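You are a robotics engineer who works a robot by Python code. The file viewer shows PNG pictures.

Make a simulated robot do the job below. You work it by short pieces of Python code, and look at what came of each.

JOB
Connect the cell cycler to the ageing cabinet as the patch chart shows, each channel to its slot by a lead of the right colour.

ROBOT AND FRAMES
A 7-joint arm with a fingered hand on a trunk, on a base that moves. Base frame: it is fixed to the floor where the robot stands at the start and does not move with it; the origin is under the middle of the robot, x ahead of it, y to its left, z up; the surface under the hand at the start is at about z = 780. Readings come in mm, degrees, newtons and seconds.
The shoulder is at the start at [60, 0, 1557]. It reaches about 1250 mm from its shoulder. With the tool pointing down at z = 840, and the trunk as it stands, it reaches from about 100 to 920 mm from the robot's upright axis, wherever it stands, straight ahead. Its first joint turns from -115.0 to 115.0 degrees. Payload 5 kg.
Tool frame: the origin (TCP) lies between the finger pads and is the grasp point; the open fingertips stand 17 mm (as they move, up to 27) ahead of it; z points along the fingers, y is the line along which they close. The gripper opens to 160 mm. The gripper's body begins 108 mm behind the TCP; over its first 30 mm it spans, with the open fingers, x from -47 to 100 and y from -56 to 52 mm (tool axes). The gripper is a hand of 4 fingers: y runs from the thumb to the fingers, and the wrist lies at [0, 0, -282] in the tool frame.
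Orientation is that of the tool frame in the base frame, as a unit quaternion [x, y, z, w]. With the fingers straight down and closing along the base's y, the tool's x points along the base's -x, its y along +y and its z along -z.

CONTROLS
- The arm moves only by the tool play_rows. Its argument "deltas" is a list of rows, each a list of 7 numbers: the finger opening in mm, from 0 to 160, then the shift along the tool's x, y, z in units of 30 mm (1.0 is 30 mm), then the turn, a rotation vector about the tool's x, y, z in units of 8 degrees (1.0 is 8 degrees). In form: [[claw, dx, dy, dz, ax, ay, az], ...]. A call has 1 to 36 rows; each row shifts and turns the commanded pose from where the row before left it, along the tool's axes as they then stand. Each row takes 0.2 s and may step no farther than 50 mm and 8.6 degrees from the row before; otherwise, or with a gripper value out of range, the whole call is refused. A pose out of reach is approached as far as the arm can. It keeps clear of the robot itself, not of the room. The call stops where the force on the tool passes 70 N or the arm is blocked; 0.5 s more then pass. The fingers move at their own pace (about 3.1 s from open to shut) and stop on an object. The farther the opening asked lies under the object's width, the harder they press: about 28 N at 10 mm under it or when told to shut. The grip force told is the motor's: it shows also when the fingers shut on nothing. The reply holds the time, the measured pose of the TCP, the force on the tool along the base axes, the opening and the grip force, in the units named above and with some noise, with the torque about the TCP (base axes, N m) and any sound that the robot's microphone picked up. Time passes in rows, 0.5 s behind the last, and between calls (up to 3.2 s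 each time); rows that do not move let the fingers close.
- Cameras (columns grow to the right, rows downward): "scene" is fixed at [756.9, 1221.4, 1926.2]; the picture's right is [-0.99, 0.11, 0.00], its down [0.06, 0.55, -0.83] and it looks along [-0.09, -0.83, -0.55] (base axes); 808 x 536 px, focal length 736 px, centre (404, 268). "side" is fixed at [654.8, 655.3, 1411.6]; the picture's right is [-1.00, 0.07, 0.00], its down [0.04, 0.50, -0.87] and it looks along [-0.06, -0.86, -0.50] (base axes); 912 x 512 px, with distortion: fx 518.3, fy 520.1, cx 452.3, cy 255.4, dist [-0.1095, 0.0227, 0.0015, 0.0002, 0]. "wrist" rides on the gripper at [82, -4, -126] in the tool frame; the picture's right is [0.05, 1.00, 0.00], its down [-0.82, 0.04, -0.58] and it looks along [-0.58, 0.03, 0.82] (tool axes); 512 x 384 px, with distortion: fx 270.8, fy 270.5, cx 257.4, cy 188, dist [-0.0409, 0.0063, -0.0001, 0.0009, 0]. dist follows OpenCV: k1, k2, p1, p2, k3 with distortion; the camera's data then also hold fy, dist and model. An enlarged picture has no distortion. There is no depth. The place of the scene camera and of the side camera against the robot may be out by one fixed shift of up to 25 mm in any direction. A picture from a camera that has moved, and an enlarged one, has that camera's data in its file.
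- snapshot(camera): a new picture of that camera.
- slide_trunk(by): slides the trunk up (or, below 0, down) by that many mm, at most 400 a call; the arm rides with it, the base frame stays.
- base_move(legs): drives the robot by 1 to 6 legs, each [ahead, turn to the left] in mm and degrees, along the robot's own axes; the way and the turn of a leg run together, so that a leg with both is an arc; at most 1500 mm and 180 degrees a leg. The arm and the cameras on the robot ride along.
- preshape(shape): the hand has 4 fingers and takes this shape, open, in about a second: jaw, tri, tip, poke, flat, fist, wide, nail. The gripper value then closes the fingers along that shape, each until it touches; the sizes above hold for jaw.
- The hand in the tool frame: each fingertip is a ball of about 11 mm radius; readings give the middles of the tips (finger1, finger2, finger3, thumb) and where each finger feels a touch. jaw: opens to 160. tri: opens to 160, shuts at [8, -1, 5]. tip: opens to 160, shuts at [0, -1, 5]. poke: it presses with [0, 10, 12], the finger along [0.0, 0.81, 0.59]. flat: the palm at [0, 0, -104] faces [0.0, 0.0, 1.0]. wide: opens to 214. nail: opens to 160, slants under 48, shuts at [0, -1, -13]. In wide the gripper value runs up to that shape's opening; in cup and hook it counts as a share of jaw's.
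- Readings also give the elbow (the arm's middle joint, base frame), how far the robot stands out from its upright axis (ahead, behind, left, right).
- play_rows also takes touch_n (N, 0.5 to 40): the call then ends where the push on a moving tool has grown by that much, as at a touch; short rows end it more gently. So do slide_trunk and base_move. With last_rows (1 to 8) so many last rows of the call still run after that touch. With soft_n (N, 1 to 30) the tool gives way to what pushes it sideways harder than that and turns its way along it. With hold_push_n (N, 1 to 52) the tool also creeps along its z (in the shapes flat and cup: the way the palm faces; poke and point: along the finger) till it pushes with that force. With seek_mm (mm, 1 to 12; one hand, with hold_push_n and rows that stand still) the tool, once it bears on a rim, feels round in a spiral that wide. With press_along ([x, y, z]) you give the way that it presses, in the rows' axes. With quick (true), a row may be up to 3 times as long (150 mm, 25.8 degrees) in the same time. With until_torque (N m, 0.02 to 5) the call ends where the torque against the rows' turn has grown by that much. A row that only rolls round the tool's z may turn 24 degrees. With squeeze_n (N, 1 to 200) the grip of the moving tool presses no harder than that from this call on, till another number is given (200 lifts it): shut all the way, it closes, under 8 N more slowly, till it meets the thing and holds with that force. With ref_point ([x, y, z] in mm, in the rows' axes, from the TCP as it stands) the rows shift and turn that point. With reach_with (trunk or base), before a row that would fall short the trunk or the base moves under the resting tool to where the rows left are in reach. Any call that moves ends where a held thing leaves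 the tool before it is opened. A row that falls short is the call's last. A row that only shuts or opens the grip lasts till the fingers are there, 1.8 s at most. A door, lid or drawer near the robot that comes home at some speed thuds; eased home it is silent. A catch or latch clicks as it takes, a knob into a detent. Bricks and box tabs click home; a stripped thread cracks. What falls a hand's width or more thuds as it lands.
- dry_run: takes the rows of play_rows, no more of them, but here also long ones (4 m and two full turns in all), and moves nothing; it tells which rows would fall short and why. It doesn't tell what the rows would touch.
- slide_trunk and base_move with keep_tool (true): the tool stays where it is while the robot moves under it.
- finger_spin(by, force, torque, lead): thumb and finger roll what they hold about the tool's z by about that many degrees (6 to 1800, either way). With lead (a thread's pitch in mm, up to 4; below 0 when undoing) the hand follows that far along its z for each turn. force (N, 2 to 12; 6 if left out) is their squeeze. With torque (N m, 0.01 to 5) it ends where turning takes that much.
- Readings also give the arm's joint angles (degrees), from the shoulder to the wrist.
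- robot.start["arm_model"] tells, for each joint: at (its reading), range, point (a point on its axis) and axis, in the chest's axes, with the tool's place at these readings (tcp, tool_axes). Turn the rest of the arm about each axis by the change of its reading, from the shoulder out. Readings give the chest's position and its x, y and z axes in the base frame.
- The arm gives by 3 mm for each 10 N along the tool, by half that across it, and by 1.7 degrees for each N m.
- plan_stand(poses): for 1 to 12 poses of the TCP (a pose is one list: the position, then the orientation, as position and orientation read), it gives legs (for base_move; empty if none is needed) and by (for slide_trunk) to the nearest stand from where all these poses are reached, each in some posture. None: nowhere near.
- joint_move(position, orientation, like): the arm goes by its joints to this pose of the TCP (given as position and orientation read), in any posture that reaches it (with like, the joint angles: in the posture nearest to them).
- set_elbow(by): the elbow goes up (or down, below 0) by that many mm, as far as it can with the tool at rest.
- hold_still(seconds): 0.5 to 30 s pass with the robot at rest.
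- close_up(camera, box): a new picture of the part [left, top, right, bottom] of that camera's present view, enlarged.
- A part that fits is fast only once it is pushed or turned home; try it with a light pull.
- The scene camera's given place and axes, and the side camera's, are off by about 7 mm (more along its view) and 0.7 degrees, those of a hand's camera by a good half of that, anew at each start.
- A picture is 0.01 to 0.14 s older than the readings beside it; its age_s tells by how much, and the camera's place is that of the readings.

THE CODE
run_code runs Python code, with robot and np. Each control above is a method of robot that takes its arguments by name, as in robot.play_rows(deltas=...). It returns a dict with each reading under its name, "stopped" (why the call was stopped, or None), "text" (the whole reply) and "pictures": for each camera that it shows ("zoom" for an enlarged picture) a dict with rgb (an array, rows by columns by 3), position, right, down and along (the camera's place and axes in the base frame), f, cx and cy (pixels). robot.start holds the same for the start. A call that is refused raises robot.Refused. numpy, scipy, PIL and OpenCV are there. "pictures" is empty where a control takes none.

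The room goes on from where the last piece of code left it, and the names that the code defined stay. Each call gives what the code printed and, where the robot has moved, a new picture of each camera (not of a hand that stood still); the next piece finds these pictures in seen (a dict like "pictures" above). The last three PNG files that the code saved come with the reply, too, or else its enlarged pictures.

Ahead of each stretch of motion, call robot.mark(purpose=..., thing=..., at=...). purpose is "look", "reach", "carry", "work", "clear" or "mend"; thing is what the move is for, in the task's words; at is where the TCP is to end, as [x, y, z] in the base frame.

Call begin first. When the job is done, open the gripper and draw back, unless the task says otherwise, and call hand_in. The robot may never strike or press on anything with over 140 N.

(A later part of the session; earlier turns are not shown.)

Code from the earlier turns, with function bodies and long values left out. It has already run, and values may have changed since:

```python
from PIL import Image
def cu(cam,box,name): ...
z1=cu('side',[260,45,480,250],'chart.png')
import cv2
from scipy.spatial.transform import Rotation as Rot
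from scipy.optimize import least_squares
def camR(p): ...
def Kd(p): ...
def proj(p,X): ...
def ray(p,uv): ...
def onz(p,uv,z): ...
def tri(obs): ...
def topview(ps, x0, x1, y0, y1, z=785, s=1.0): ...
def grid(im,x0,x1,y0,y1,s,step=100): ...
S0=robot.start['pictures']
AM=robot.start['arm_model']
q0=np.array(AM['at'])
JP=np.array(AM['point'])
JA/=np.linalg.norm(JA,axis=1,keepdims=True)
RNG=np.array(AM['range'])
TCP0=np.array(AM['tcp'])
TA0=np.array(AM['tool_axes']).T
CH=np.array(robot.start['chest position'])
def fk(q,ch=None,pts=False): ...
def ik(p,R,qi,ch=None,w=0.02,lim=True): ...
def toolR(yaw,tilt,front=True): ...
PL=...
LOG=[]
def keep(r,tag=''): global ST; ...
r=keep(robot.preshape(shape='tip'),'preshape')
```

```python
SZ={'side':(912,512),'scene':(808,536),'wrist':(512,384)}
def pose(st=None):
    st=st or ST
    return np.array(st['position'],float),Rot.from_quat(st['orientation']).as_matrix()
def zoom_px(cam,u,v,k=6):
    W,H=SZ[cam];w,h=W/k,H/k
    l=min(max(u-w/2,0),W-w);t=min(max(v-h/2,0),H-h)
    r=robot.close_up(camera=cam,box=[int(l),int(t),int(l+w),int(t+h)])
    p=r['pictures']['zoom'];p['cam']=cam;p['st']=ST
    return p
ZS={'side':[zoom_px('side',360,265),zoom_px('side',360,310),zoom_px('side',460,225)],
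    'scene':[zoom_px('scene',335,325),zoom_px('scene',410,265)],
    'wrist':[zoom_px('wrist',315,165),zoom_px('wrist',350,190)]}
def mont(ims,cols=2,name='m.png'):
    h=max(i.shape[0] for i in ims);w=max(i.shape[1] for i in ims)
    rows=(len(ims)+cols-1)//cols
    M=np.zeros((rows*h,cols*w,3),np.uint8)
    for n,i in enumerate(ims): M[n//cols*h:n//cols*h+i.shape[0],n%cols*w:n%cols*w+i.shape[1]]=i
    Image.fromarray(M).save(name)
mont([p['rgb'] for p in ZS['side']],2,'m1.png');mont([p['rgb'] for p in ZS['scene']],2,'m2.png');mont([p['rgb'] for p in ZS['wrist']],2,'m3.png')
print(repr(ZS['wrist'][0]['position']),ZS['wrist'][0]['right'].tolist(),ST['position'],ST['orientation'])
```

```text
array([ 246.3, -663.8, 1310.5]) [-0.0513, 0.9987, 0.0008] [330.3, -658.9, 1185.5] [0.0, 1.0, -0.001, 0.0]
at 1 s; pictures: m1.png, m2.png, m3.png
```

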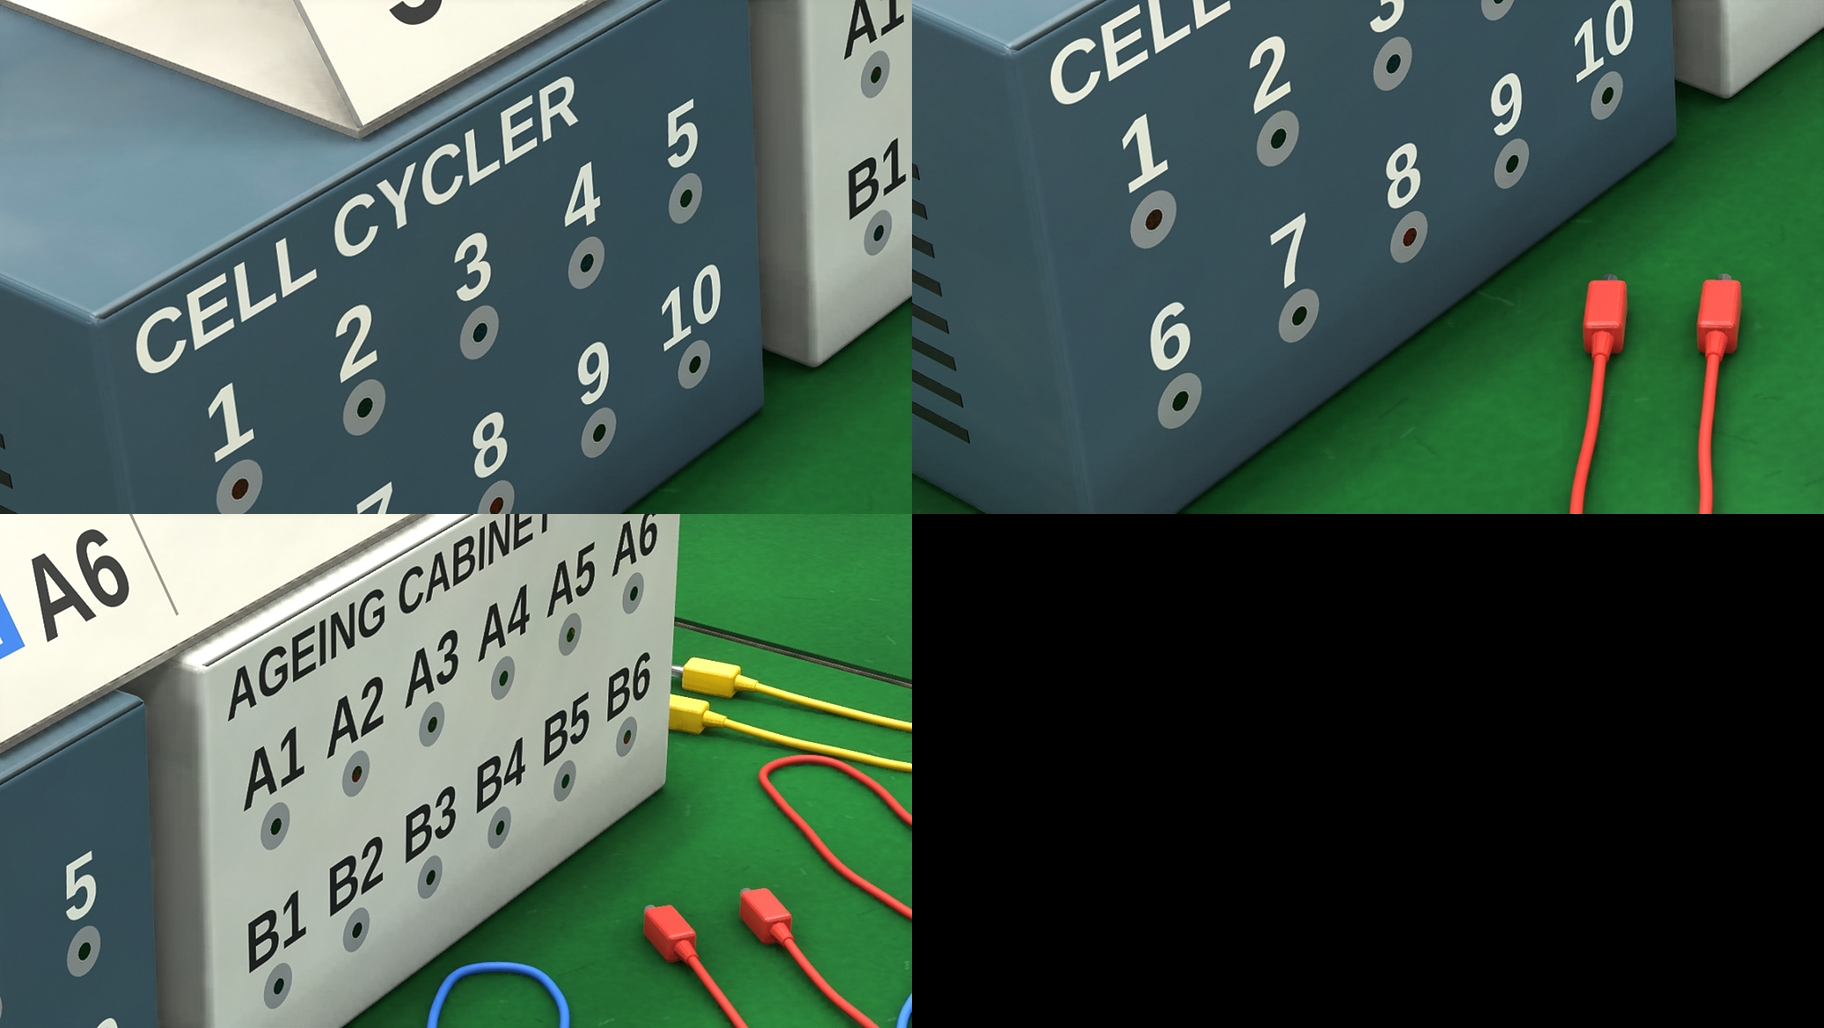

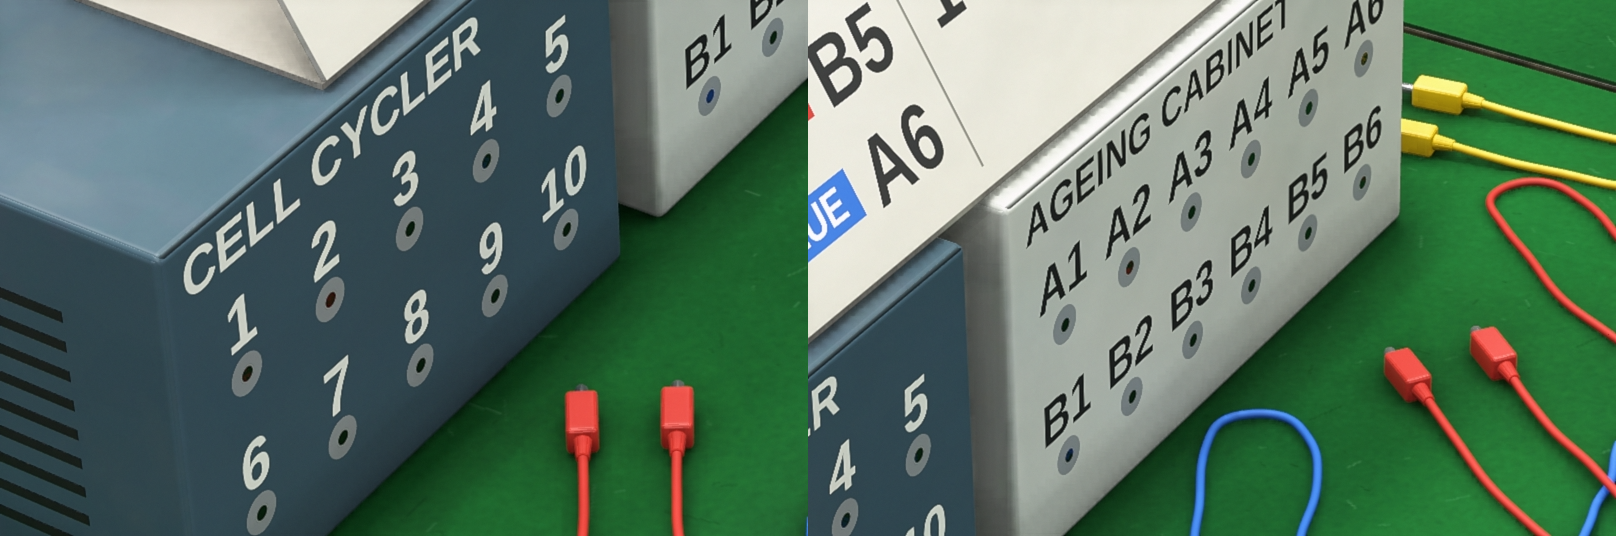

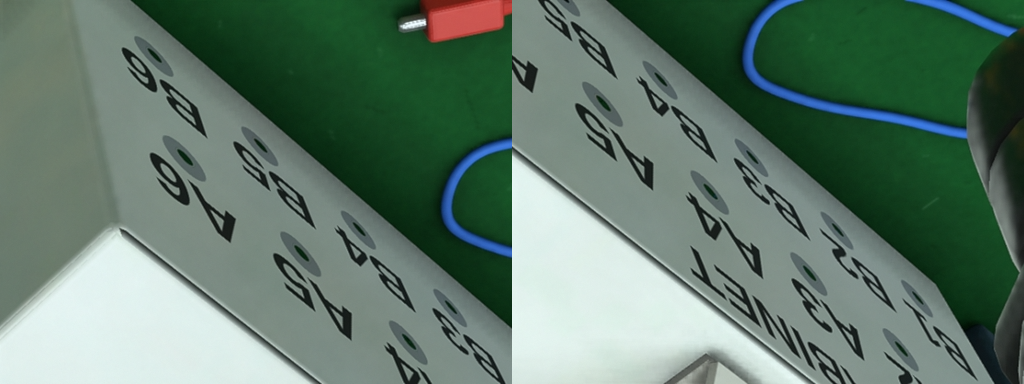

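```python
from scipy import ndimage as ndi
def hole(p,u,v,R=16):
    g=p['rgb'].astype(float).mean(2);H,W=g.shape
    u0,v0=int(round(u)),int(round(v))
    l,t=max(u0-R,0),max(v0-R,0);s=g[t:v0+R+1,l:u0+R+1]
    sm=ndi.gaussian_filter(s,1.0)
    yy,xx=np.mgrid[:s.shape[0],:s.shape[1]]
    d=np.hypot(xx+l-u,yy+t-v)
    iy,ix=np.unravel_index(np.argmin(np.where(d<R*0.45,sm,999)),s.shape)
    lo=sm[iy,ix]
    m0=ndi.label(sm<lo+35)[0];m0=m0==m0[iy,ix]
    ring=ndi.binary_dilation(m0,iterations=4)&~ndi.binary_dilation(m0,iterations=2)
    hi=np.median(s[ring]);lo=np.percentile(s[m0],50) if m0.sum()>60 else s[m0].min()
    w=np.clip((hi-s)/(hi-lo)*1.6-0.3,0,1)*ndi.binary_dilation(m0,iterations=2)
    return np.array([(w*xx).sum()/w.sum()+l,(w*yy).sum()/w.sum()+t]),w.sum()
OBS=[]  # (picture, name, uv)
def addobs(p,d,off=(0,0),R=16):
    for k,(u,v) in d.items():
        c,a=hole(p,u-off[0],v-off[1],R);OBS.append((p,k,c));
        print(k,c-np.array([u-off[0],v-off[1]]),round(a),end=' | ')
    print()
addobs(ZS['side'][0],{'3':(479,332),'4':(586,263),'5':(685,198),'2':(364,408),'10':(694,364),'9':(598,432)})
addobs(ZS['side'][1],{'1':(1153,219),'6':(1179,401),'7':(1298,316),'8':(1409,237)},(912,0))
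addobs(ZS['side'][2],{'A1':(275,826),'A2':(356,774),'A3':(432,724),'A4':(503,678),'A5':(570,634),'A6':(633,593),'B1':(278,986),'B2':(356,930),'B3':(430,877),'B4':(499,828),'B5':(565,781),'B6':(626,737)},(0,514))
addobs(ZS['scene'][0],{'1':(246,373),'2':(330,299),'3':(410,229),'4':(486,161),'5':(559,95),'6':(261,512),'7':(343,437),'8':(420,365),'9':(495,296),'10':(566,229)})
addobs(ZS['scene'][1],{'A1':(1065,324),'A2':(1129,267),'A3':(1191,212),'A4':(1250,159),'A5':(1308,107),'A6':(1364,58),'B1':(1069,455),'B2':(1132,396),'B3':(1192,340),'B4':(1251,285),'B5':(1307,233),'B6':(1362,182)},(808,0))
addobs(ZS['wrist'][0],{'B6':(154,56),'A6':(184,158),'B5':(259,146),'A5':(300,254),'B4':(358,230),'A4':(408,342),'B3':(450,308)},R=12)
addobs(ZS['wrist'][1],{'A3':(810,275),'B2':(839,231),'B1':(920,299),'A2':(902,349)},(512,0),R=12)
for k in ['A1','A6','B1','B6','1','6','10']:
    print(k,tri([(p,c) for p,n,c in OBS if n==k]))
```

```text
3 [0.68 0.11] 195 | 4 [ 0.52 -0.47] 172 | 5 [ 0.72 -0.05] 155 | 2 [ 0.43 -0.81] 218 | 10 [0.54 0.02] 141 | 9 [0.89 0.42] 158 | 
1 [0.52 0.25] 246 | 6 [ 0.96 -0.37] 219 | 7 [ 1.03 -0.51] 195 | 8 [ 0.38 -0.39] 175 | 
A1 [0.59 0.09] 127 | A2 [ 0.35 -0.52] 115 | A3 [0.04 0.2 ] 103 | A4 [ 0.22 -0.1 ] 94 | A5 [0.21 0.33] 82 | A6 [0.43 0.07] 76 | B1 [ 0.36 -0.26] 115 | B2 [ 0.7  -0.25] 106 | B3 [0.33 0.09] 94 | B4 [ 0.64 -0.51] 86 | B5 [ 0.05 -0.28] 79 | B6 [ 0.87 -0.58] 68 | 
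1 [0.92 0.3 ] 110 | 2 [0.17 0.29] 103 | 3 [-0.2  -0.55] 95 | 4 [ 0.11 -0.46] 90 | 5 [0.24 0.54] 80 | 6 [0.57 0.46] 101 | 7 [-0.34  0.06] 94 | 8 [ 0.38 -0.21] 88 | 9 [-0.1  -0.51] 82 | 10 [0.38 0.05] 74 | 
A1 [-0.13  0.41] 69 | A2 [ 0.36 -0.02] 64 | A3 [ 0.34 -0.08] 61 | A4 [ 1.03 -0.18] 58 | A5 [0.52 0.68] 55 | A6 [0.02 0.5 ] 48 | B1 [-0.17  0.08] 63 | B2 [0.02 0.21] 60 | B3 [ 0.86 -0.34] 58 | B4 [0.36 0.2 ] 54 | B5 [ 0.85 -0.24] 52 | B6 [0.31 0.12] 48 | 
B6 [ 0.24 -0.96] 64 | A6 [ 0.68 -1.01] 89 | B5 [ 1.22 -0.91] 53 | A5 [ 1.18 -1.13] 79 | B4 [ 0.72 -1.23] 47 | A4 [ 0.62 -0.67] 63 | B3 [ 0.49 -1.29] 41 | 
A3 [-0.86 -2.13] 57 | B2 [-1.69 -1.59] 37 | B1 [-2.63 -1.52] 34 | A2 [-0.99 -0.46] 49 | 
A1 (array([ 638.46, -205.06,  962.88]), [2.8126930803786188, 2.8126930803784718])
A6 (array([ 474.19, -564.11,  875.73]), [8.274285759584249, 14.527939189271155, 10.295538917432628])
B1 (array([ 634.93, -356.92,  806.95]), [8.888065081579681, 15.718745343070815, 10.247710190573573])
B6 (array([ 473.85, -565.07,  806.2 ]), [8.72470616197857, 14.943761143925755, 10.064075806298787])
1 (array([819.2 , -35.14, 922.58]), [9.940571173858425, 9.940571173858407])
6 (array([819.69, -39.04, 855.23]), [10.955584320241938, 10.95558432024157])
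10 (array([ 698.58, -116.32,  910.13]), [6.385260853975056, 6.385260853975057])
at 1 s; pictures: none, as the robot has not moved
```

```python
CAL={'side':np.zeros(6),'scene':np.zeros(6),'wrist':np.zeros(6)}
def fix(p,cal=None):
    d=(cal or CAL)[p['cam']];R=camR(p);q=dict(p)
    q['position']=np.array(p['position'],float)+d[:3]@R
    R2=Rot.from_rotvec(np.radians(d[3:])).as_matrix().T@R
    q['right'],q['down'],q['along']=R2
    return q
def sock(name,G):
    if name[0] in 'AB': g=G[6:12];col=int(name[1])-1;row=1 if name[0]=='A' else 0
    else: g=G[:6];n=int(name);col=(n-1)%5;row=1 if n<=5 else 0
    a=np.radians(g[3]);right=np.array([np.sin(a),-np.cos(a),0])
    return g[:3]+right*g[4]*col+np.array([0,0,g[5]*row])
G=np.array([840,-110,840,-38,55,70,640,-360,840,-38,55,70.])
PTS={}   # extra free points, base frame
TPT={}   # extra points in tool frame: name -> (prior, sigma)
def ba(verbose=True):
    global G,CAL
    names=list(PTS);tn=list(TPT)
    x0=np.r_[G,CAL['side'],CAL['scene'],CAL['wrist'],np.array([PTS[n] for n in names]).ravel(),np.array([TPT[n][0] for n in tn]).ravel()]
    pics={}
    for p,n,c in OBS: pics.setdefault(id(p),(p,[],[]));pics[id(p)][1].append(n);pics[id(p)][2].append(c)
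    def un(x):
        cal={'side':x[12:18],'scene':x[18:24],'wrist':x[24:30]}
        P={n:x[30+3*i:33+3*i] for i,n in enumerate(names)};o=30+3*len(names)
        T={n:x[o+3*i:o+3+3*i] for i,n in enumerate(tn)}
        return x[:12],cal,P,T
    def res(x,split=False):
        g,cal,P,T=un(x);out=[]
        for p,ns,cs in pics.values():
            tp,tR=pose(p['st'])
            X=[P[n] if n in P else (tp+tR@T[n] if n in T else sock(n,g)) for n in ns]
            e=proj(fix(p,cal),X)-np.array(cs)
            out.append((e/np.array([(2.0 if (n in P or n in T) else 0.7) for n in ns])[:,None]).ravel())
            if split: print(p['cam'],ns,np.hypot(*e.T))
        out+= [cal['side']/[15,15,15,.6,.6,.6],cal['scene']/[15,15,15,.6,.6,.6],cal['wrist']/[3,3,4,.35,.35,.35],[(g[2]-g[8])/3]]
        for n in tn: out.append((T[n]-TPT[n][0])/TPT[n][1])
        return np.concatenate(out)
    s=least_squares(res,x0,loss='soft_l1',x_scale='jac')
    G,CAL,P,T=un(s.x);PTS.update(P)
    sd=np.sqrt(np.diag(np.linalg.inv(s.jac.T@s.jac)))
    if verbose: res(s.x,True)
    print('G',G,'\n sd',sd[:12]);print(CAL,'\n sd wrist',sd[24:30]);print(P,T)
ba()
```

```text
side ['3', '4', '5', '2', '10', '9'] [0.07 0.06 0.01 0.13 0.09 0.08]
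side ['1', '6', '7', '8'] [0.06 0.06 0.09 0.1 ]
side ['A1', 'A2', 'A3', 'A4', 'A5', 'A6', 'B1', 'B2', 'B3', 'B4', 'B5', 'B6'] [0.05 0.07 0.02 0.05 0.12 0.08 0.05 0.03 0.01 0.04 0.05 0.16]
scene ['1', '2', '3', '4', '5', '6', '7', '8', '9', '10'] [0.02 0.03 0.01 0.08 0.05 0.05 0.05 0.02 0.05 0.02]
scene ['A1', 'A2', 'A3', 'A4', 'A5', 'A6', 'B1', 'B2', 'B3', 'B4', 'B5', 'B6'] [0.13 0.05 0.04 0.02 0.02 0.14 0.19 0.02 0.09 0.09 0.07 0.08]
wrist ['B6', 'A6', 'B5', 'A5', 'B4', 'A4', 'B3'] [0.12 0.13 0.04 0.08 0.09 0.13 0.23]
wrist ['A3', 'B2', 'B1', 'A2'] [0.18 0.08 0.07 0.1 ]
G [ 836.85 -103.77  819.72  -37.76   52.47   68.69  639.71 -358.25  819.69  -37.75   52.44   68.71] 
 sd [5.42 5.67 5.56 0.28 0.37 0.59 4.29 4.1  5.4  0.28 0.37 0.53]
{'side': array([-7.33, -7.28, -7.43, -0.2 ,  0.03, -0.4 ]), 'scene': array([ -0.65, -13.25,   0.69,   0.32,  -0.33,   0.54]), 'wrist': array([ 0.18, -0.61,  0.73, -0.23,  0.56,  0.16])} 
 sd wrist [3.   3.04 3.96 0.17 0.22 0.23]
{} {}
at 1 s; pictures: none, as the robot has not moved
```

```python
from scipy.spatial import ConvexHull
def zoom_at(cam,X,k=6):
    full=FULL[cam] if cam!='wrist' else dict(robot.snapshot(camera='wrist')['pictures']['wrist'],cam='wrist')
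    u,v=proj(fix(full),X)[0]
    return zoom_px(cam,u,v,k)
FULL={c:dict(S0[c],cam=c) for c in ('side','scene')}
def cscore(rgb,col):
    a=rgb.astype(np.float32);R,Gr,B=a[...,0],a[...,1],a[...,2]
    if col=='R': return (R-Gr)/(R+Gr+30)-0.10, R-Gr-35
    if col=='Y': return (R-B)/(R+B+30)-0.22, R-B-55
    if col=='B': return (B-R)/(R+B+30)-0.2, B-0.5*(R+Gr)-45
def cmask(rgb,col):
    a,b=cscore(rgb,col); return np.minimum(a*200,b)
def contour_pts(p,col):
    s=ndi.gaussian_filter(cmask(p['rgb'],col),0.6)
    m=ndi.binary_fill_holes(s>0) if False else s>0
    lab,n=ndi.label(~m);sz=np.bincount(lab.ravel());small=(sz[lab]<150)&(lab>0)
    s[small]=np.maximum(s[small],5)
    P=[]
    a,b=s[:,:-1],s[:,1:];y,x=np.nonzero((a>0)!=(b>0));P.append(np.c_[x+a[y,x]/(a[y,x]-b[y,x]),y])
    a,b=s[:-1],s[1:];y,x=np.nonzero((a>0)!=(b>0));P.append(np.c_[x,y+a[y,x]/(a[y,x]-b[y,x])])
    return np.concatenate(P)
_d=np.array([[np.cos(a)*np.cos(b),np.sin(a)*np.cos(b),np.sin(b)] for a in np.radians([0,30,60,90]) for b in np.radians([0,30,60])]+[[0,0,1]])
_sg=np.array([[i,j,k] for i in(-1,1) for j in(-1,1) for k in(-1,1)])
_a=np.linspace(0,2*np.pi,16,endpoint=False)
DIM=np.array([26,13,13,1.5,10,3.3,2.6])
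def parts(D):
    L,W,H,r,sl,r0,r1=D
    body=((np.array([L/2-r,W/2-r,H/2-r])+r*_d)[None]*_sg[:,None]).reshape(-1,3)
    sr=np.r_[np.c_[np.full(16,-L/2),r0*np.cos(_a),r0*np.sin(_a)],np.c_[np.full(16,-L/2-sl),r1*np.cos(_a),r1*np.sin(_a)]]
    return body,sr
def sdist(uv,P):
    eq=ConvexHull(uv).equations
    return (P@eq[:,:2].T+eq[:,2]).max(1)
def plugR(yaw,pitch=0,roll=0): return Rot.from_euler('ZYX',[yaw,-pitch,roll],degrees=True).as_matrix()
def sil_res(q,P,c,R,D=None):
    D=DIM if D is None else D
    b,s=parts(D);sc=((c-q['position'])@q['along'])/q['f']
    return np.minimum(sdist(proj(q,b@R.T+c),P),sdist(proj(q,s@R.T+c),P))*sc
def draw(p,c,R,D=None,pin=11):
    D=DIM if D is None else D
    q=fix(p);im=p['rgb'].copy()
    pn=np.r_[np.c_[np.full(16,D[0]/2),2.5*np.cos(_a),2.5*np.sin(_a)],np.c_[np.full(16,D[0]/2+pin-2),2.5*np.cos(_a),2.5*np.sin(_a)],[[D[0]/2+pin,0,0]]]
    for X in list(parts(D))+[pn]:
        uv=proj(q,X@R.T+c);h=uv[ConvexHull(uv).vertices]
        cv2.polylines(im,[np.round(h*16).astype(np.int32)],True,(255,255,255),1,cv2.LINE_AA,4)
    return im
def crop(p,im,c,half=35,out=320):
    q=fix(p);u,v=proj(q,c)[0];s=half*q['f']/((c-q['position'])@q['along']);k=out/(2*s)
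    return cv2.warpAffine(im,np.array([[k,0,out/2-k*u],[0,k,out/2-k*v]]),(out,out),flags=cv2.INTER_LINEAR)
def blob_init(p,col,X,z,rad=30):
    q=fix(p);m=cmask(p['rgb'],col)>0;dt=ndi.distance_transform_edt(m)
    u,v=proj(q,X)[0];pxmm=q['f']/((np.array(X)-q['position'])@q['along'])
    core=dt>4.2*pxmm;lab,n=ndi.label(core)
    cs=np.array(ndi.center_of_mass(core,lab,range(1,n+1)))[:,::-1]
    i=np.argmin(np.hypot(cs[:,0]-u,cs[:,1]-v))
    return onz(q,cs[i],z)[0]
def fit_table_plug(ps,col,c,yaw,zc,freez=False):
    x=np.array([c[0],c[1],yaw,zc],float);CP=[contour_pts(p,col) for p in ps];Q=[fix(p) for p in ps]
    for band,fs in ((6,2),(2.5,.7),(1.2,.3)):
        c=np.array([x[0],x[1],x[3]]);R=plugR(x[2])
        Ps=[P[np.abs(sil_res(q,P,c,R))<band] for q,P in zip(Q,CP)]
        Ps=[P[::max(1,len(P)//250)] for P in Ps]
        f=lambda y:np.concatenate([sil_res(q,P,np.array([y[0],y[1],y[3]]),plugR(y[2])) for q,P in zip(Q,Ps)]+[[(y[3]-zc)*(0.01 if freez else 1e-9)]]) if freez else np.concatenate([sil_res(q,P,np.array([y[0],y[1],zc]),plugR(y[2])) for q,P in zip(Q,Ps)])
        s=least_squares(f,x,loss='cauchy',f_scale=fs,diff_step=None);x=s.x
        if not freez:x[3]=zc
    return np.array([x[0],x[1],x[3]]),x[2],float(np.median(np.abs(s.fun))),Ps
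INIT={'R3a':('R',(306,-300),105),'R3b':('R',(263,-312),108),'R2a':('R',(472,-460),-78),'R2b':('R',(430,-472),-76),'B3a':('B',(498,-197),58),'B3b':('B',(460,-172),58)}
PZ={};ims=[]
for k,(col,xy,yaw) in INIT.items():
    X=np.array([*xy,780.]);ps=[zoom_at(c,X) for c in ('wrist','side','scene')]
    cs=[blob_init(p,col,X,780) for p in ps]
    uv=[proj(fix(p),c)[0] for p,c in zip(ps,cs)]
    X,e=tri([(fix(p),u) for p,u in zip(ps,uv)])
    c,y,m,Ps=fit_table_plug(ps,col,X,yaw,X[2],True)
    print(k,X,np.array(e),c,round(y,1),m);PZ[k]=(ps,col,c,y,Ps)
    ims+=[crop(p,draw(p,c,plugR(y)),c,28,260) for p in ps]
mont(ims,6,'m.png')
```

```text
R3a [ 307.65 -294.29  785.38] [0.67 0.37 0.37] [ 307.   -293.35  784.5 ] 105.9 0.16393146887355134
R3b [ 264.8  -306.87  784.96] [0.61 0.32 0.38] [ 264.11 -306.02  784.25] 108.7 0.18614091842382946
R2a [ 474.29 -451.57  784.52] [0.27 0.16 0.13] [ 474.36 -452.28  784.22] -74.6 0.16107042840825747
R2b [ 431.9  -463.84  784.45] [0.2  0.1  0.18] [ 432.01 -464.58  784.18] -75.9 0.17517409891289623
B3a [ 501.35 -189.93  785.1 ] [0.42 0.33 0.18] [ 502.7  -188.27  783.97] 58.5 0.15610172920953166
B3b [ 459.35 -176.17  777.49] [2.26 0.94 1.38] [ 463.8  -166.41  783.36] 58.5 0.1521548316114421
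at 1 s; pictures: m.png
```

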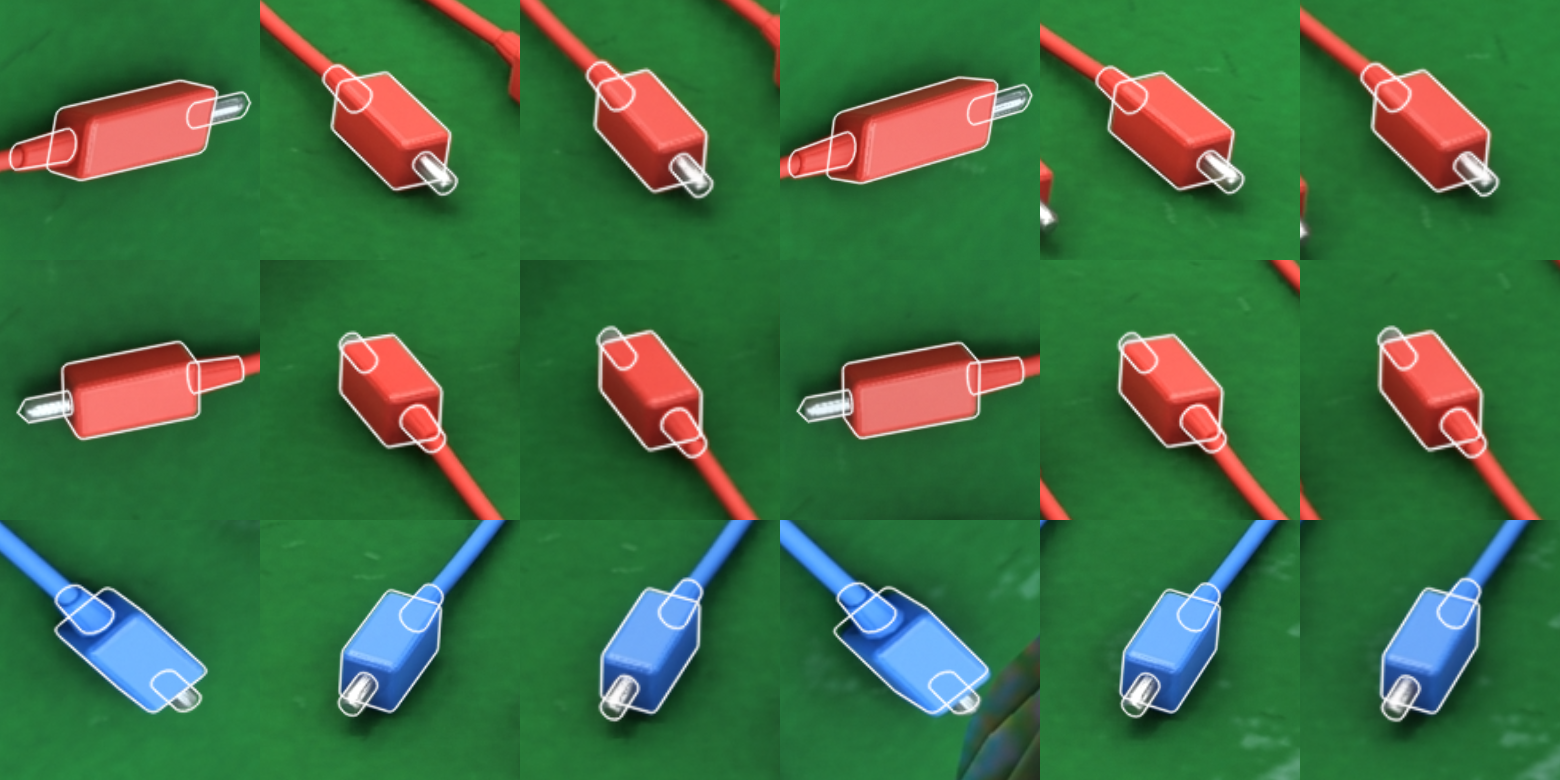

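```python
ks=['R3a','R3b','R2a','R2b']
def f(x):
    D=np.r_[x[:4],10,x[4:6]];o=[]
    for i,k in enumerate(ks):
        ps,col,c,y,Ps=PZ[k];v=x[6+4*i:10+4*i]
        o+=[sil_res(fix(p),P,v[:3],plugR(v[3]),D) for p,P in zip(ps,Ps)]
    return np.concatenate(o)
s=least_squares(f,np.r_[DIM[:4],DIM[5:],np.concatenate([np.r_[PZ[k][2],PZ[k][3]] for k in ks])],loss='cauchy',f_scale=.2)
print(s.x,np.median(np.abs(s.fun)))
DIM=np.r_[s.x[:4],10,s.x[4:6]]
def center2d(p,col,c,yaw):
    # best image-plane shift of the model -> 2D observation of the plug centre
    q=fix(p);P=contour_pts(p,col);R=plugR(yaw);x=np.zeros(3)
    g=lambda x:c+x[0]*q['right']+x[1]*q['down']
    for band,fs in ((5,1.5),(2,.5),(1,.25)):
        Pi=P[np.abs(sil_res(q,P,g(x),plugR(yaw+x[2])))<band];Pi=Pi[::max(1,len(Pi)//250)]
        x=least_squares(lambda y:sil_res(q,Pi,g(y),plugR(yaw+y[2])),x,loss='cauchy',f_scale=fs).x
    return proj(q,g(x))[0]
for k in ['R3a','R3b','R2a','R2b','B3a']:
    ps,col,c,y,Ps=PZ[k];PTS[k]=c.copy()
    for p in ps: OBS.append((p,k,center2d(p,col,c,y)))
ims=[]
for k,(col,xy,yaw) in {'R1a':('R',(705,-185),-92),'R1b':('R',(665,-185),-92),'B2a':('B',(615,-115),82),'B2b':('B',(573,-108),82)}.items():
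    X=np.array([*xy,784.]);ps=[zoom_at(c,X) for c in ('side','scene')]
    X=blob_init(ps[0],col,X,784.2)
    c,y,m,Ps=fit_table_plug(ps,col,X,yaw,784.2);print(k,c,y,m);PZ[k]=(ps,col,c,y,Ps)
    ims+=[crop(p,draw(p,c,plugR(y)),c,28,260) for p in ps]
mont(ims,4,'m.png')
ba(False)
pV=np.array([600,-235,960.]);RV=toolR(-72,40)
qV,e=ik(pV,RV,np.array([40,100,35,80,25,-70,55.]));print(qV,e)
qs=np.array(ST['joint angles'])
for s_ in np.linspace(0,1,9):
    a,b,P=fk(qs*(1-s_)+qV*s_,pts=True);print(a,b[:,2],'elbow',P[3],'wrist',P[5])
```

```text
[  26.11   13.11   13.25    2.17    4.      2.91  306.99 -293.23  784.57  106.3   264.08 -305.87  784.29  108.94  474.4  -452.45  784.19  -74.21  432.06
 -464.78  784.14  -75.5 ] 0.0694999865864741
R1a [ 708.93 -186.39  784.2 ] -93.05643445926061 0.07808825233113614
R1b [ 670.12 -184.29  784.2 ] -95.32678613467921 0.0655069175171907
B2a [ 618.08 -110.43  784.2 ] 81.23068434308566 0.09643728254399903
B2b [ 574.06 -103.67  784.2 ] 81.20920955233646 0.09465010200747073
G [ 836.9  -103.64  819.65  -37.75   52.47   68.64  639.79 -358.    819.73  -37.74   52.46   68.68] 
 sd [5.41 5.45 5.51 0.28 0.37 0.54 4.27 3.84 5.35 0.27 0.36 0.51]
{'side': array([-7.73, -6.69, -7.16, -0.17,  0.05, -0.4 ]), 'scene': array([ -0.58, -12.18,   0.86,   0.35,  -0.33,   0.55]), 'wrist': array([ 0.17, -0.6 ,  0.66, -0.24,  0.57,  0.15])} 
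 sd wrist [2.99 3.03 3.92 0.15 0.2  0.22]
{'R3a': array([ 307.02, -293.02,  784.41]), 'R3b': array([ 264.08, -305.67,  784.1 ]), 'R2a': array([ 474.48, -452.29,  784.21]), 'R2b': array([ 432.13, -464.67,  784.09]), 'B3a': array([ 502.9 , -187.85,  784.07])} {}
[ 49.95  92.92  42.24 110.48  42.76 -82.19  63.68] 0.0028249757212106476
[ 328.87 -659.42 1185.39] [-0. -0. -1.] elbow [ 105.93 -433.31 1803.97] wrist [ 329.07 -659.15 1467.09]
[ 465.29 -601.36 1140.07] [ 0.26  0.02 -0.97] elbow [ 144.21 -446.01 1768.79] wrist [ 391.9 -606.1 1412. ]
[ 576.49 -541.65 1111.88] [ 0.46  0.   -0.89] elbow [ 184.14 -452.48 1732.33] wrist [ 446.31 -542.87 1361.69]
[ 657.49 -485.97 1089.9 ] [ 0.59 -0.05 -0.8 ] elbow [ 224.72 -452.53 1694.83] wrist [ 490.88 -471.33 1316.57]
[ 706.17 -435.18 1065.64] [ 0.64 -0.15 -0.75] elbow [ 264.93 -446.14 1656.53] wrist [ 524.57 -393.53 1276.93]
[ 722.19 -386.85 1035.79] [ 0.62 -0.27 -0.74] elbow [ 303.76 -433.45 1617.66] wrist [ 546.76 -311.64 1242.97]
[ 706.84 -337.88 1003.01] [ 0.53 -0.39 -0.75] elbow [ 340.24 -414.76 1578.47] wrist [ 557.22 -227.82 1214.8 ]
[ 663.79 -286.86  974.69] [ 0.38 -0.51 -0.77] elbow [ 373.45 -390.5  1539.19] wrist [ 556.11 -144.19 1192.42]
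[ 600. -235.  960.] [ 0.2  -0.61 -0.77] elbow [ 402.56 -361.26 1500.07] wrist [ 543.97  -62.76 1175.75]
at 1 s; pictures: m.png
```

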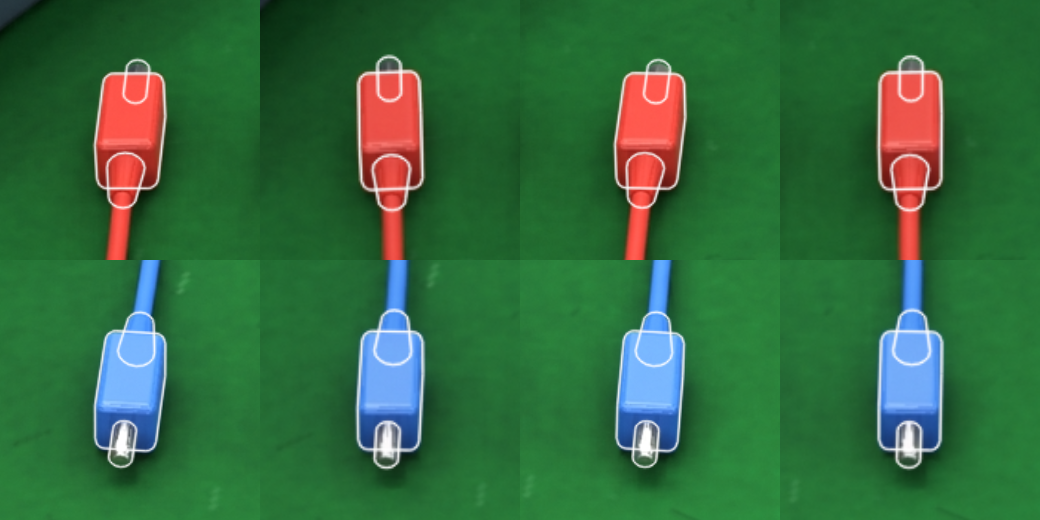

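```python
def setframe():
    global YAWP,U,V,U0
    YAWP=(G[3]+G[9])/2;a=np.radians(YAWP);U=np.array([np.cos(a),np.sin(a),0]);V=np.array([-np.sin(a),np.cos(a),0]);U0=(G[:3]@U+G[6:9]@U)/2
setframe()
def uvz(X):
    X=np.array(X,float);return np.stack([X@U-U0,X@V,X[...,2]],-1)
def xyz(u,v,z): return U*(u+U0)+V*v+np.array([0,0,z])
def onu(p,uv,u=0):
    q=fix(p);r=ray(q,uv)[0];t=(u+U0-q['position']@U)/(r@U);return q['position']+r*t
for n in ['6','8','9','10','B1','B2','B3','B6','1','A6']: print(n,uvz(sock(n,G)))
print('cyc top left',uvz(onu(ZS['side'][0],(100,325))),'cyc bottom right',uvz(onu(ZS['side'][0],(763,407))))
print('cab top left',uvz(onu(ZS['side'][2],(200,672-514))),'cab bottom right',uvz(onu(ZS['side'][2],(665,785-514))))
z1['cam']='side'
for nm,a,b in [('LL',(399,497),(322,293)),('LR',(703,330),(416,214)),('UL',(201,102),(255,172)),('UR',(575,28),(365,111))]:
    X,e=tri([(fix(z1),a),(fix(FULL['scene']),b)]);print(nm,uvz(X),e)
def seg(a,b,r,n=5): return [np.r_[np.array(a)*(1-t)+np.array(b)*t,r] for t in np.linspace(0,1,n)]
def handsph(w):
    h=w/2+11
    S=seg((30,30,-115),(30,124,-14),13,8)+seg((-30,30,-115),(-30,124,-14),13,8)
    S+=seg((0,30,-115),(0,max(55,h-20),-65),15)+seg((0,max(55,h-20),-65),(0,h,7),12,6)
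    S+=seg((0,-35,-130),(0,-max(60,h-10),-65),18)+seg((0,-max(60,h-10),-65),(0,-h,5),13,6)
    S+=[np.array([x,y,-135,35]) for x in(-35,20) for y in(-22,22)]+[np.array([90,-4,-135,20])]+seg((0,0,-170),(0,0,-282),48)
    return np.array(S)
print(uvz(ST['position']))
qs=np.array(ST['joint angles']);HS=handsph(160)
for pV,yw,tl in [((520,-210,1000),-60,30),((480,-230,1020),-50,25),((450,-260,1040),-45,25),((420,-260,1040),-40,20),((500,-150,1000),-55,25)]:
    qV,e=ik(np.array(pV,float),toolR(yw,tl),np.array([40,85,15,100,15,-55,55.]));o=[]
    for s_ in np.linspace(0,1,9):
        a,b=fk(qs*(1-s_)+qV*s_);X=uvz(HS[:,:3]@b.T+a);i=np.argmax(X[:,0]+HS[:,3]);o.append((int(X[i,0]+HS[i,3]),int(X[i,1]),int(X[i,2])))
    print(pV,qV,o)
```

```text
6 [  0.08 430.38 819.65]
8 [  0.07 325.44 819.65]
9 [  0.06 272.97 819.65]
10 [  0.06 220.5  819.65]
B1 [ -0.08 108.59 819.73]
B2 [ -0.07  56.13 819.73]
B3 [ -0.07   3.66 819.73]
B6 [  -0.05 -153.72  819.73]
1 [  0.08 430.38 888.3 ]
A6 [  -0.05 -153.72  888.42]
cyc top left [  0.   469.95 966.51] cyc bottom right [  0.   182.86 780.28]
cab top left [ -0.   151.07 967.11] cab bottom right [   0.   -191.53  779.95]
LL [ 11.76 353.6  972.17] [0.8900369940020645, 0.8900369940022181]
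LR [  33.58 -104.6   952.31] [0.7633607482016902, 0.7633607482014468]
UL [ 173.78  347.46 1234.78] [0.06319432292986153, 0.06319432292948098]
UR [ 167.44  -75.74 1233.58] [0.7687865974327251, 0.7687865974325765]
[ -60.59 -318.8  1185.5 ]
(520, -210, 1000) [ 44.93  76.72  29.   126.94  40.27 -63.02  72.78] [(14, -315, 1320), (37, -231, 1279), (80, 14, 1173), (127, 51, 1160), (127, 54, 1128), (95, 94, 1107), (25, 66, 1067), (-81, 43, 1037), (-135, 235, 995)]
(480, -230, 1020) [ 49.33  70.84  24.33 132.74  31.04 -53.45  68.26] [(14, -315, 1320), (26, -240, 1281), (51, -4, 1169), (91, 30, 1155), (92, 31, 1128), (62, 71, 1112), (4, 39, 1079), (-87, 8, 1054), (-159, 110, 1180)]
(450, -260, 1040) [ 53.62  67.2   21.05 136.26  22.77 -50.59  66.52] [(14, -315, 1320), (19, -249, 1283), (34, -24, 1167), (71, 5, 1154), (72, 2, 1132), (43, 39, 1120), (-6, 4, 1093), (-89, -30, 1073), (-165, 70, 1200)]
(420, -260, 1040) [ 55.29  65.02  18.37 137.5   19.26 -43.38  63.16] [(14, -315, 1320), (14, -254, 1283), (19, -34, 1163), (52, -6, 1149), (52, -9, 1126), (22, 27, 1113), (-23, -7, 1088), (-102, -44, 1069), (-175, 54, 1197)]
(500, -150, 1000) [ 42.83  77.05  30.43 130.53  40.48 -61.59  71.87] [(14, -315, 1320), (36, -223, 1277), (70, 31, 1171), (111, 78, 1155), (105, 89, 1121), (67, 135, 1099), (-7, 109, 1058), (-117, 82, 1030), (-193, 184, 1160)]
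at 1 s; pictures: none, as the robot has not moved
```

```python
def clear(p,R,HS):
    X=uvz(HS[:,:3]@R.T+p);r=HS[:,3]
    def box(lo,hi): return np.linalg.norm(np.maximum(np.maximum(np.array(lo)-X,X-np.array(hi)),0),axis=1)-r
    db=box((0,-192,700),(230,472,967))
    a=np.array([12,972.]);d=np.array([162,263.]);L=np.linalg.norm(d);d/=L
    t=np.clip((X[:,[0,2]]-a)@d,0,L);n=np.linalg.norm(X[:,[0,2]]-a-t[:,None]*d,axis=1)
    dc=np.hypot(n,np.maximum(np.maximum(-95-X[:,1],X[:,1]-356),0))-r
    return db.min(),dc.min(),(X[:,2]-r).min()-ZT
ZT=778.
for pV,yw,tl in [((420,-260,1040),-40,20),((420,-240,1050),-50,12),((440,-240,1030),-50,12),((400,-240,1050),-50,10),((460,-220,1020),-55,12)]:
    qV,e=ik(np.array(pV,float),toolR(yw,tl),np.array([40,70,5,125,10,-35,55.]));o=[]
    for s_ in np.linspace(0,1,21):
        a,b=fk(qs*(1-s_)+qV*s_);o.append(clear(a,b,HS))
    print(pV,qV,np.min(o,0))
```

```text
(420, -260, 1040) [ 50.01  63.65  13.66 137.5   15.33 -41.8   70.62] [ 93.61  44.84 237.81]
(420, -240, 1050) [ 45.67  59.8   13.69 135.86  28.51 -30.16  73.45] [100.88  46.52 251.46]
(440, -240, 1030) [ 43.97  62.18  13.54 132.45  30.05 -29.45  72.95] [ 85.78  33.72 232.77]
(400, -240, 1050) [ 47.2   59.58  13.06 136.87  27.29 -28.65  73.04] [102.93  53.01 250.36]
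(460, -220, 1020) [ 40.81  63.66  14.92 130.48  36.35 -30.16  75.34] [ 76.85  23.22 222.99]
at 1 s; pictures: none, as the robot has not moved
```

```python
pV=np.array([400,-250,1100.]);RV=toolR(-48,12)
qV,e=ik(pV,RV,np.array([44,55,10,132,20,-28,72.]))
o=np.min([clear(*fk(qs*(1-s_)+qV*s_),HS) for s_ in np.linspace(0,1,21)],0);print(qV,o)
assert o[1]>65
robot.mark(purpose='reach',thing='red lead, plug for channel 10',at=[709,-180,790])
r=keep(robot.joint_move(position=pV.tolist(),orientation=Rot.from_matrix(RV).as_quat().tolist(),like=qV.tolist()),'jm')
print(r['text'])
```

```text
[ 45.54  52.18  10.81 140.48  23.75 -26.14  75.61] [135.92  69.56 298.19]
clock: 8.0
position: [401.2, -251.2, 1100.4]
orientation: [0.909, -0.403, 0.095, 0.041]
ft_force: [-0.5, 0.5, 0.2]
ft_torque: [-0.02, -0.02, 0.02]
grip_width: 159.9
grasp_force: 0.1
shape: tip
fingertips: [[30.0, 123.3, -12.9], [-0.3, 90.0, 5.9], [-29.8, 123.1, -14.2], [0.8, -93.0, 4.1]]
joint angles: [45.9, 52.0, 11.1, 140.5, 24.1, -26.0, 74.9]
elbow: [355.1, -294.2, 1830.6]
trunk travel left (down, up): [-912.0, 78.0]
robot x, y, heading: [2.2, 1.4, -0.0]
stands out: [491.0, 310.0, 350.0, 385.0]
chest position: [0.6, 0.4, 1557.4]
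chest axes: [[1.0, 0.0, -0.0001], [0.0, 1.0, -0.0002], [0.0001, 0.0002, 1.0]]
at 8 s; pictures: scene, wrist, side
```

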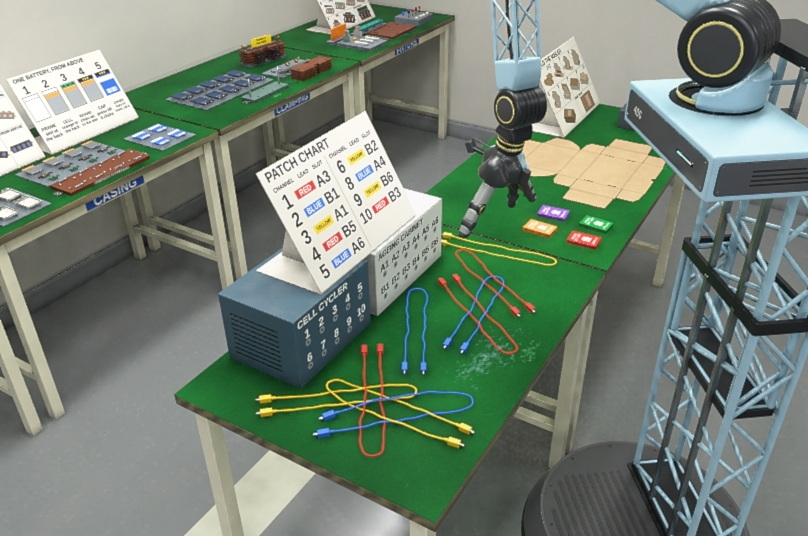

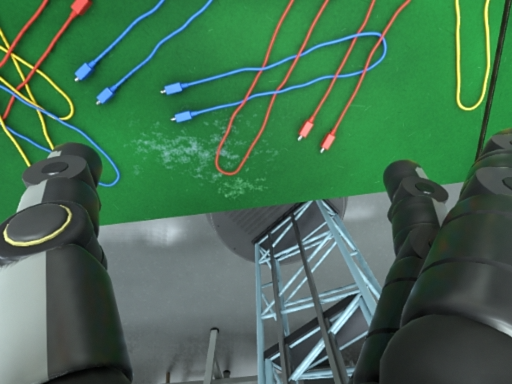

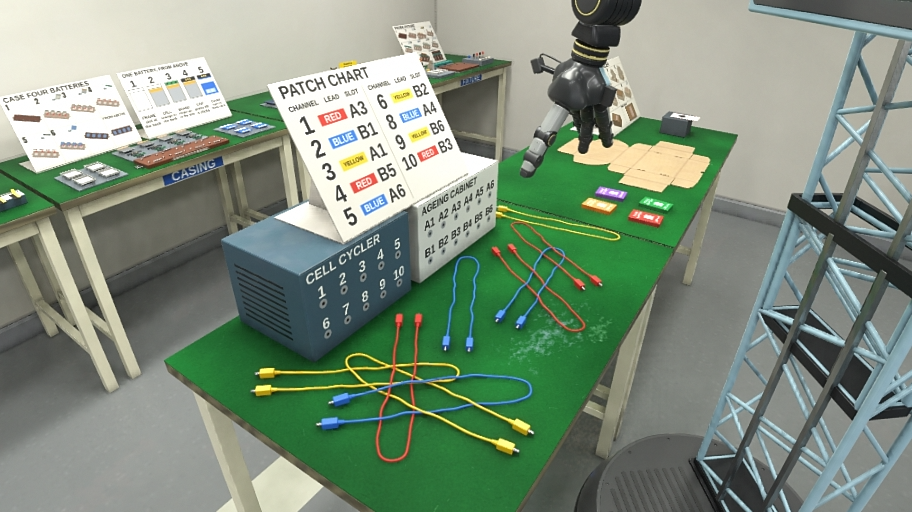

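```python
for k in ['R1a','R1b','B2a','B2b','B3b']:
    ps,col,c,y,Ps=PZ[k];PTS[k]=c.copy()
    for p in ps:
        if p['cam']!='wrist': OBS.append((p,k,center2d(p,col,c,y)))
def calib_view(ks):
    ims=[]
    for k in ks:
        ps,col,c,y,Ps=PZ[k];c=PTS[k];p=zoom_at('wrist',c)
        c0=blob_init(p,col,c,c[2]);uv=center2d(p,col,c0,y);OBS.append((p,k,uv));c1=onz(fix(p),uv,c[2])[0]
        print(k,c1-c);ims.append(crop(p,draw(p,c1,plugR(y)),c1,28,260))
    mont(ims,3,'m.png')
calib_view(['R3a','R3b','B3a','B3b','B2a','B2b'])
ba(False);setframe()
```

```text
R3a [4.73 4.85 0.  ]
R3b [4.7  4.55 0.  ]
B3a [5.53 6.48 0.  ]
B3b [5.83 8.01 0.  ]
B2a [5.91 7.65 0.  ]
B2b [5.79 7.36 0.  ]
G [ 838.07  -99.55  819.89  -37.7    52.49   68.58  641.1  -354.08  820.06  -37.7    52.51   68.61] 
 sd [4.09 3.93 5.34 0.27 0.37 0.51 2.59 1.71 5.17 0.26 0.37 0.48]
{'side': array([ -8.71,  -4.  , -10.41,  -0.13,   0.05,  -0.41]), 'scene': array([-0.94, -8.32, -2.27,  0.41, -0.35,  0.55]), 'wrist': array([ 3.01,  0.13,  1.62, -0.31,  0.66,  0.14])} 
 sd wrist [1.95 2.07 3.5  0.13 0.17 0.22]
{'R3a': array([ 308.28, -289.5 ,  784.56]), 'R3b': array([ 265.31, -302.33,  784.24]), 'R2a': array([ 475.81, -448.58,  784.52]), 'R2b': array([ 433.46, -461.01,  784.39]), 'B3a': array([ 504.41, -183.32,  784.63]), 'R1a': array([ 710.27, -183.21,  783.72]), 'R1b': array([ 671.46, -180.6 ,  784.12]), 'B2a': array([ 619.48, -104.92,  785.48]), 'B2b': array([575.59, -98.4 , 785.32]), 'B3b': array([ 465.82, -160.34,  784.92])} {}
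at 8 s; pictures: m.png
```

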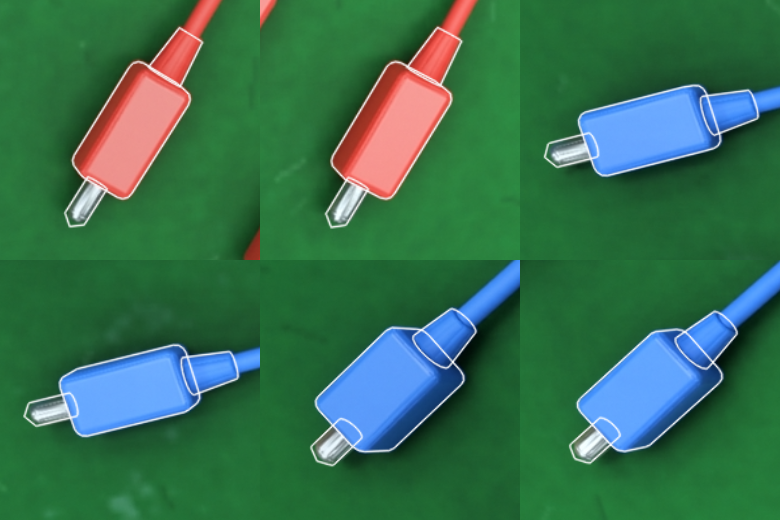

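```python
from scipy.interpolate import CubicSpline, PchipInterpolator
PC=np.array([0,-1.,6.])      # pinch centre in the tool frame
TILT,ALPHA=40.,4.
def handR(yaw,tilt=None,alpha=None):
    tilt=TILT if tilt is None else tilt;alpha=ALPHA if alpha is None else alpha
    return toolR(yaw,tilt)@Rot.from_euler('x',-alpha,degrees=True).as_matrix()
def hand_angles(R,near=-38):
    x=R[:,0];yaw=np.degrees(np.arctan2(x[1],x[0]));yaw=(yaw-near+180)%360-180+near
    tilt=np.degrees(np.arcsin(x[2]));M=toolR(yaw,tilt).T@R
    return np.array([yaw,tilt,-np.degrees(np.arctan2(M[2,1],M[1,1]))])
def cur(near=None):
    p,R=pose();return np.r_[p+R@PC,hand_angles(R,50 if near is None else near)]
def topose(s):
    R=handR(*s[3:6]);return np.array(s[:3])-R@PC,R
def path(wps,vmax=36,wmax=7.0,nmin=2,ease=True):
    W=np.array(wps,float)
    d=np.maximum(np.linalg.norm(np.diff(W[:,:3],axis=0),axis=1)/vmax,np.linalg.norm(np.diff(W[:,3:],axis=0),axis=1)/wmax)+1e-3
    t=np.r_[0,np.cumsum(d)]
    f=PchipInterpolator(t,W) if len(W)>2 else (lambda x:W[0]+(W[1]-W[0])*(np.array(x)/t[-1])[:,None])
    tt=np.linspace(0,t[-1],300);S=f(tt)
    ds=np.maximum(np.linalg.norm(np.diff(S[:,:3],axis=0),axis=1)/vmax,np.linalg.norm(np.diff(S[:,3:],axis=0),axis=1)/wmax)
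    cs=np.r_[0,np.cumsum(ds+1e-9)];n=max(nmin,int(np.ceil(cs[-1]))+(2 if ease and cs[-1]>1.5 else 0))
    w=np.ones(n)
    if ease and n>=4: w[0]=.4;w[1]=.8;w[-1]=.3;w[-2]=.7
    return f(np.interp(np.cumsum(w)/w.sum()*cs[-1],cs,tt))
def rows_for(S,grip,start=None):
    p,R=start or pose();rows=[];g=np.broadcast_to(grip,len(S))
    for s,gi in zip(S,g):
        p2,R2=topose(s)
        rows.append([float(gi)]+(R.T@(p2-p)/30).tolist()+(np.degrees(Rot.from_matrix(R.T@R2).as_rotvec())/8).tolist());p,R=p2,R2
    return rows
def brief(r):
    print('t',r['clock'],'stopped:',r['stopped'],'| pinch',cur(),'uvz',uvz(cur()[:3]),'| F',r['ft_force'],'T',r['ft_torque'],'| w',r['grip_width'],r['grasp_force'],'| q',r['joint angles'])
    known=('clock','position','orientation','ft_force','ft_torque','grip_width','grasp_force','shape','joint angles','elbow','trunk travel','robot x','stands out','chest','stopped')
    for l in r['text'].split('\n'):
        if not l.startswith(known): print('   ',l)
def check(S,w=20):
    H=handsph(w);o=np.array([clear(*topose(s),H) for s in S]);return o.min(0)
def play(S,grip,tag='',**kw):
    r=keep(robot.play_rows(deltas=rows_for(S,grip),**kw),tag);brief(r);return r
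def fwd(yaw): return np.array([np.cos(np.radians(yaw)),np.sin(np.radians(yaw)),0])
def left(yaw): return fwd(yaw+90)
c=PTS['R1b'];yw=-95.3
tgt=np.r_[c-4*fwd(yw)+[0,0,42],yw,TILT,ALPHA]
S=path([cur(),np.r_[600,-185,940,-82,33,3],tgt])
print(len(S),[check([s],w) for s,w in zip(S[::3],np.linspace(160,20,len(S[::3])))],check(S[-1:]))
print(robot.dry_run(deltas=rows_for(S,19))['text'])
r=play(S,19,'hover');print(tgt-cur())
```

```text
14 [array([245.3 , 253.66, 298.29]), array([178.21, 187.41, 252.77]), array([117.  , 128.48, 191.1 ]), array([ 78.45,  92.82, 118.41]), array([39.71, 80.53, 43.57])] [35.41 78.17 34.81]
every row is in reach
fingertips at the last pose, as now bent (base frame): [[548.0, -171.0, 866.0], [581.0, -164.0, 830.0], [553.0, -124.0, 828.0], [762.0, -189.0, 822.0]]
t 11.3 stopped: None | pinch [ 670.39 -175.93  824.66  -95.59   40.03    4.09] uvz [-85.87 270.78 824.66] | F [-0.3, -0.5, 0.1] T [-0.01, -0.01, 0.02] | w 18.5 0.0 | q [12.3, 95.6, 17.8, 72.5, 95.5, -58.3, 70.8]
    fingertips: [[30.0, 121.5, -11.3], [-0.6, 16.2, 4.7], [-29.6, 121.0, -11.0], [0.3, -23.6, 4.6]]
    joints allow a turn about the tool's z of: [100.0, -240.0]
[ 1.45 -0.68  1.45  0.29 -0.03 -0.09]
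at 11 s; pictures: scene, wrist, side
```

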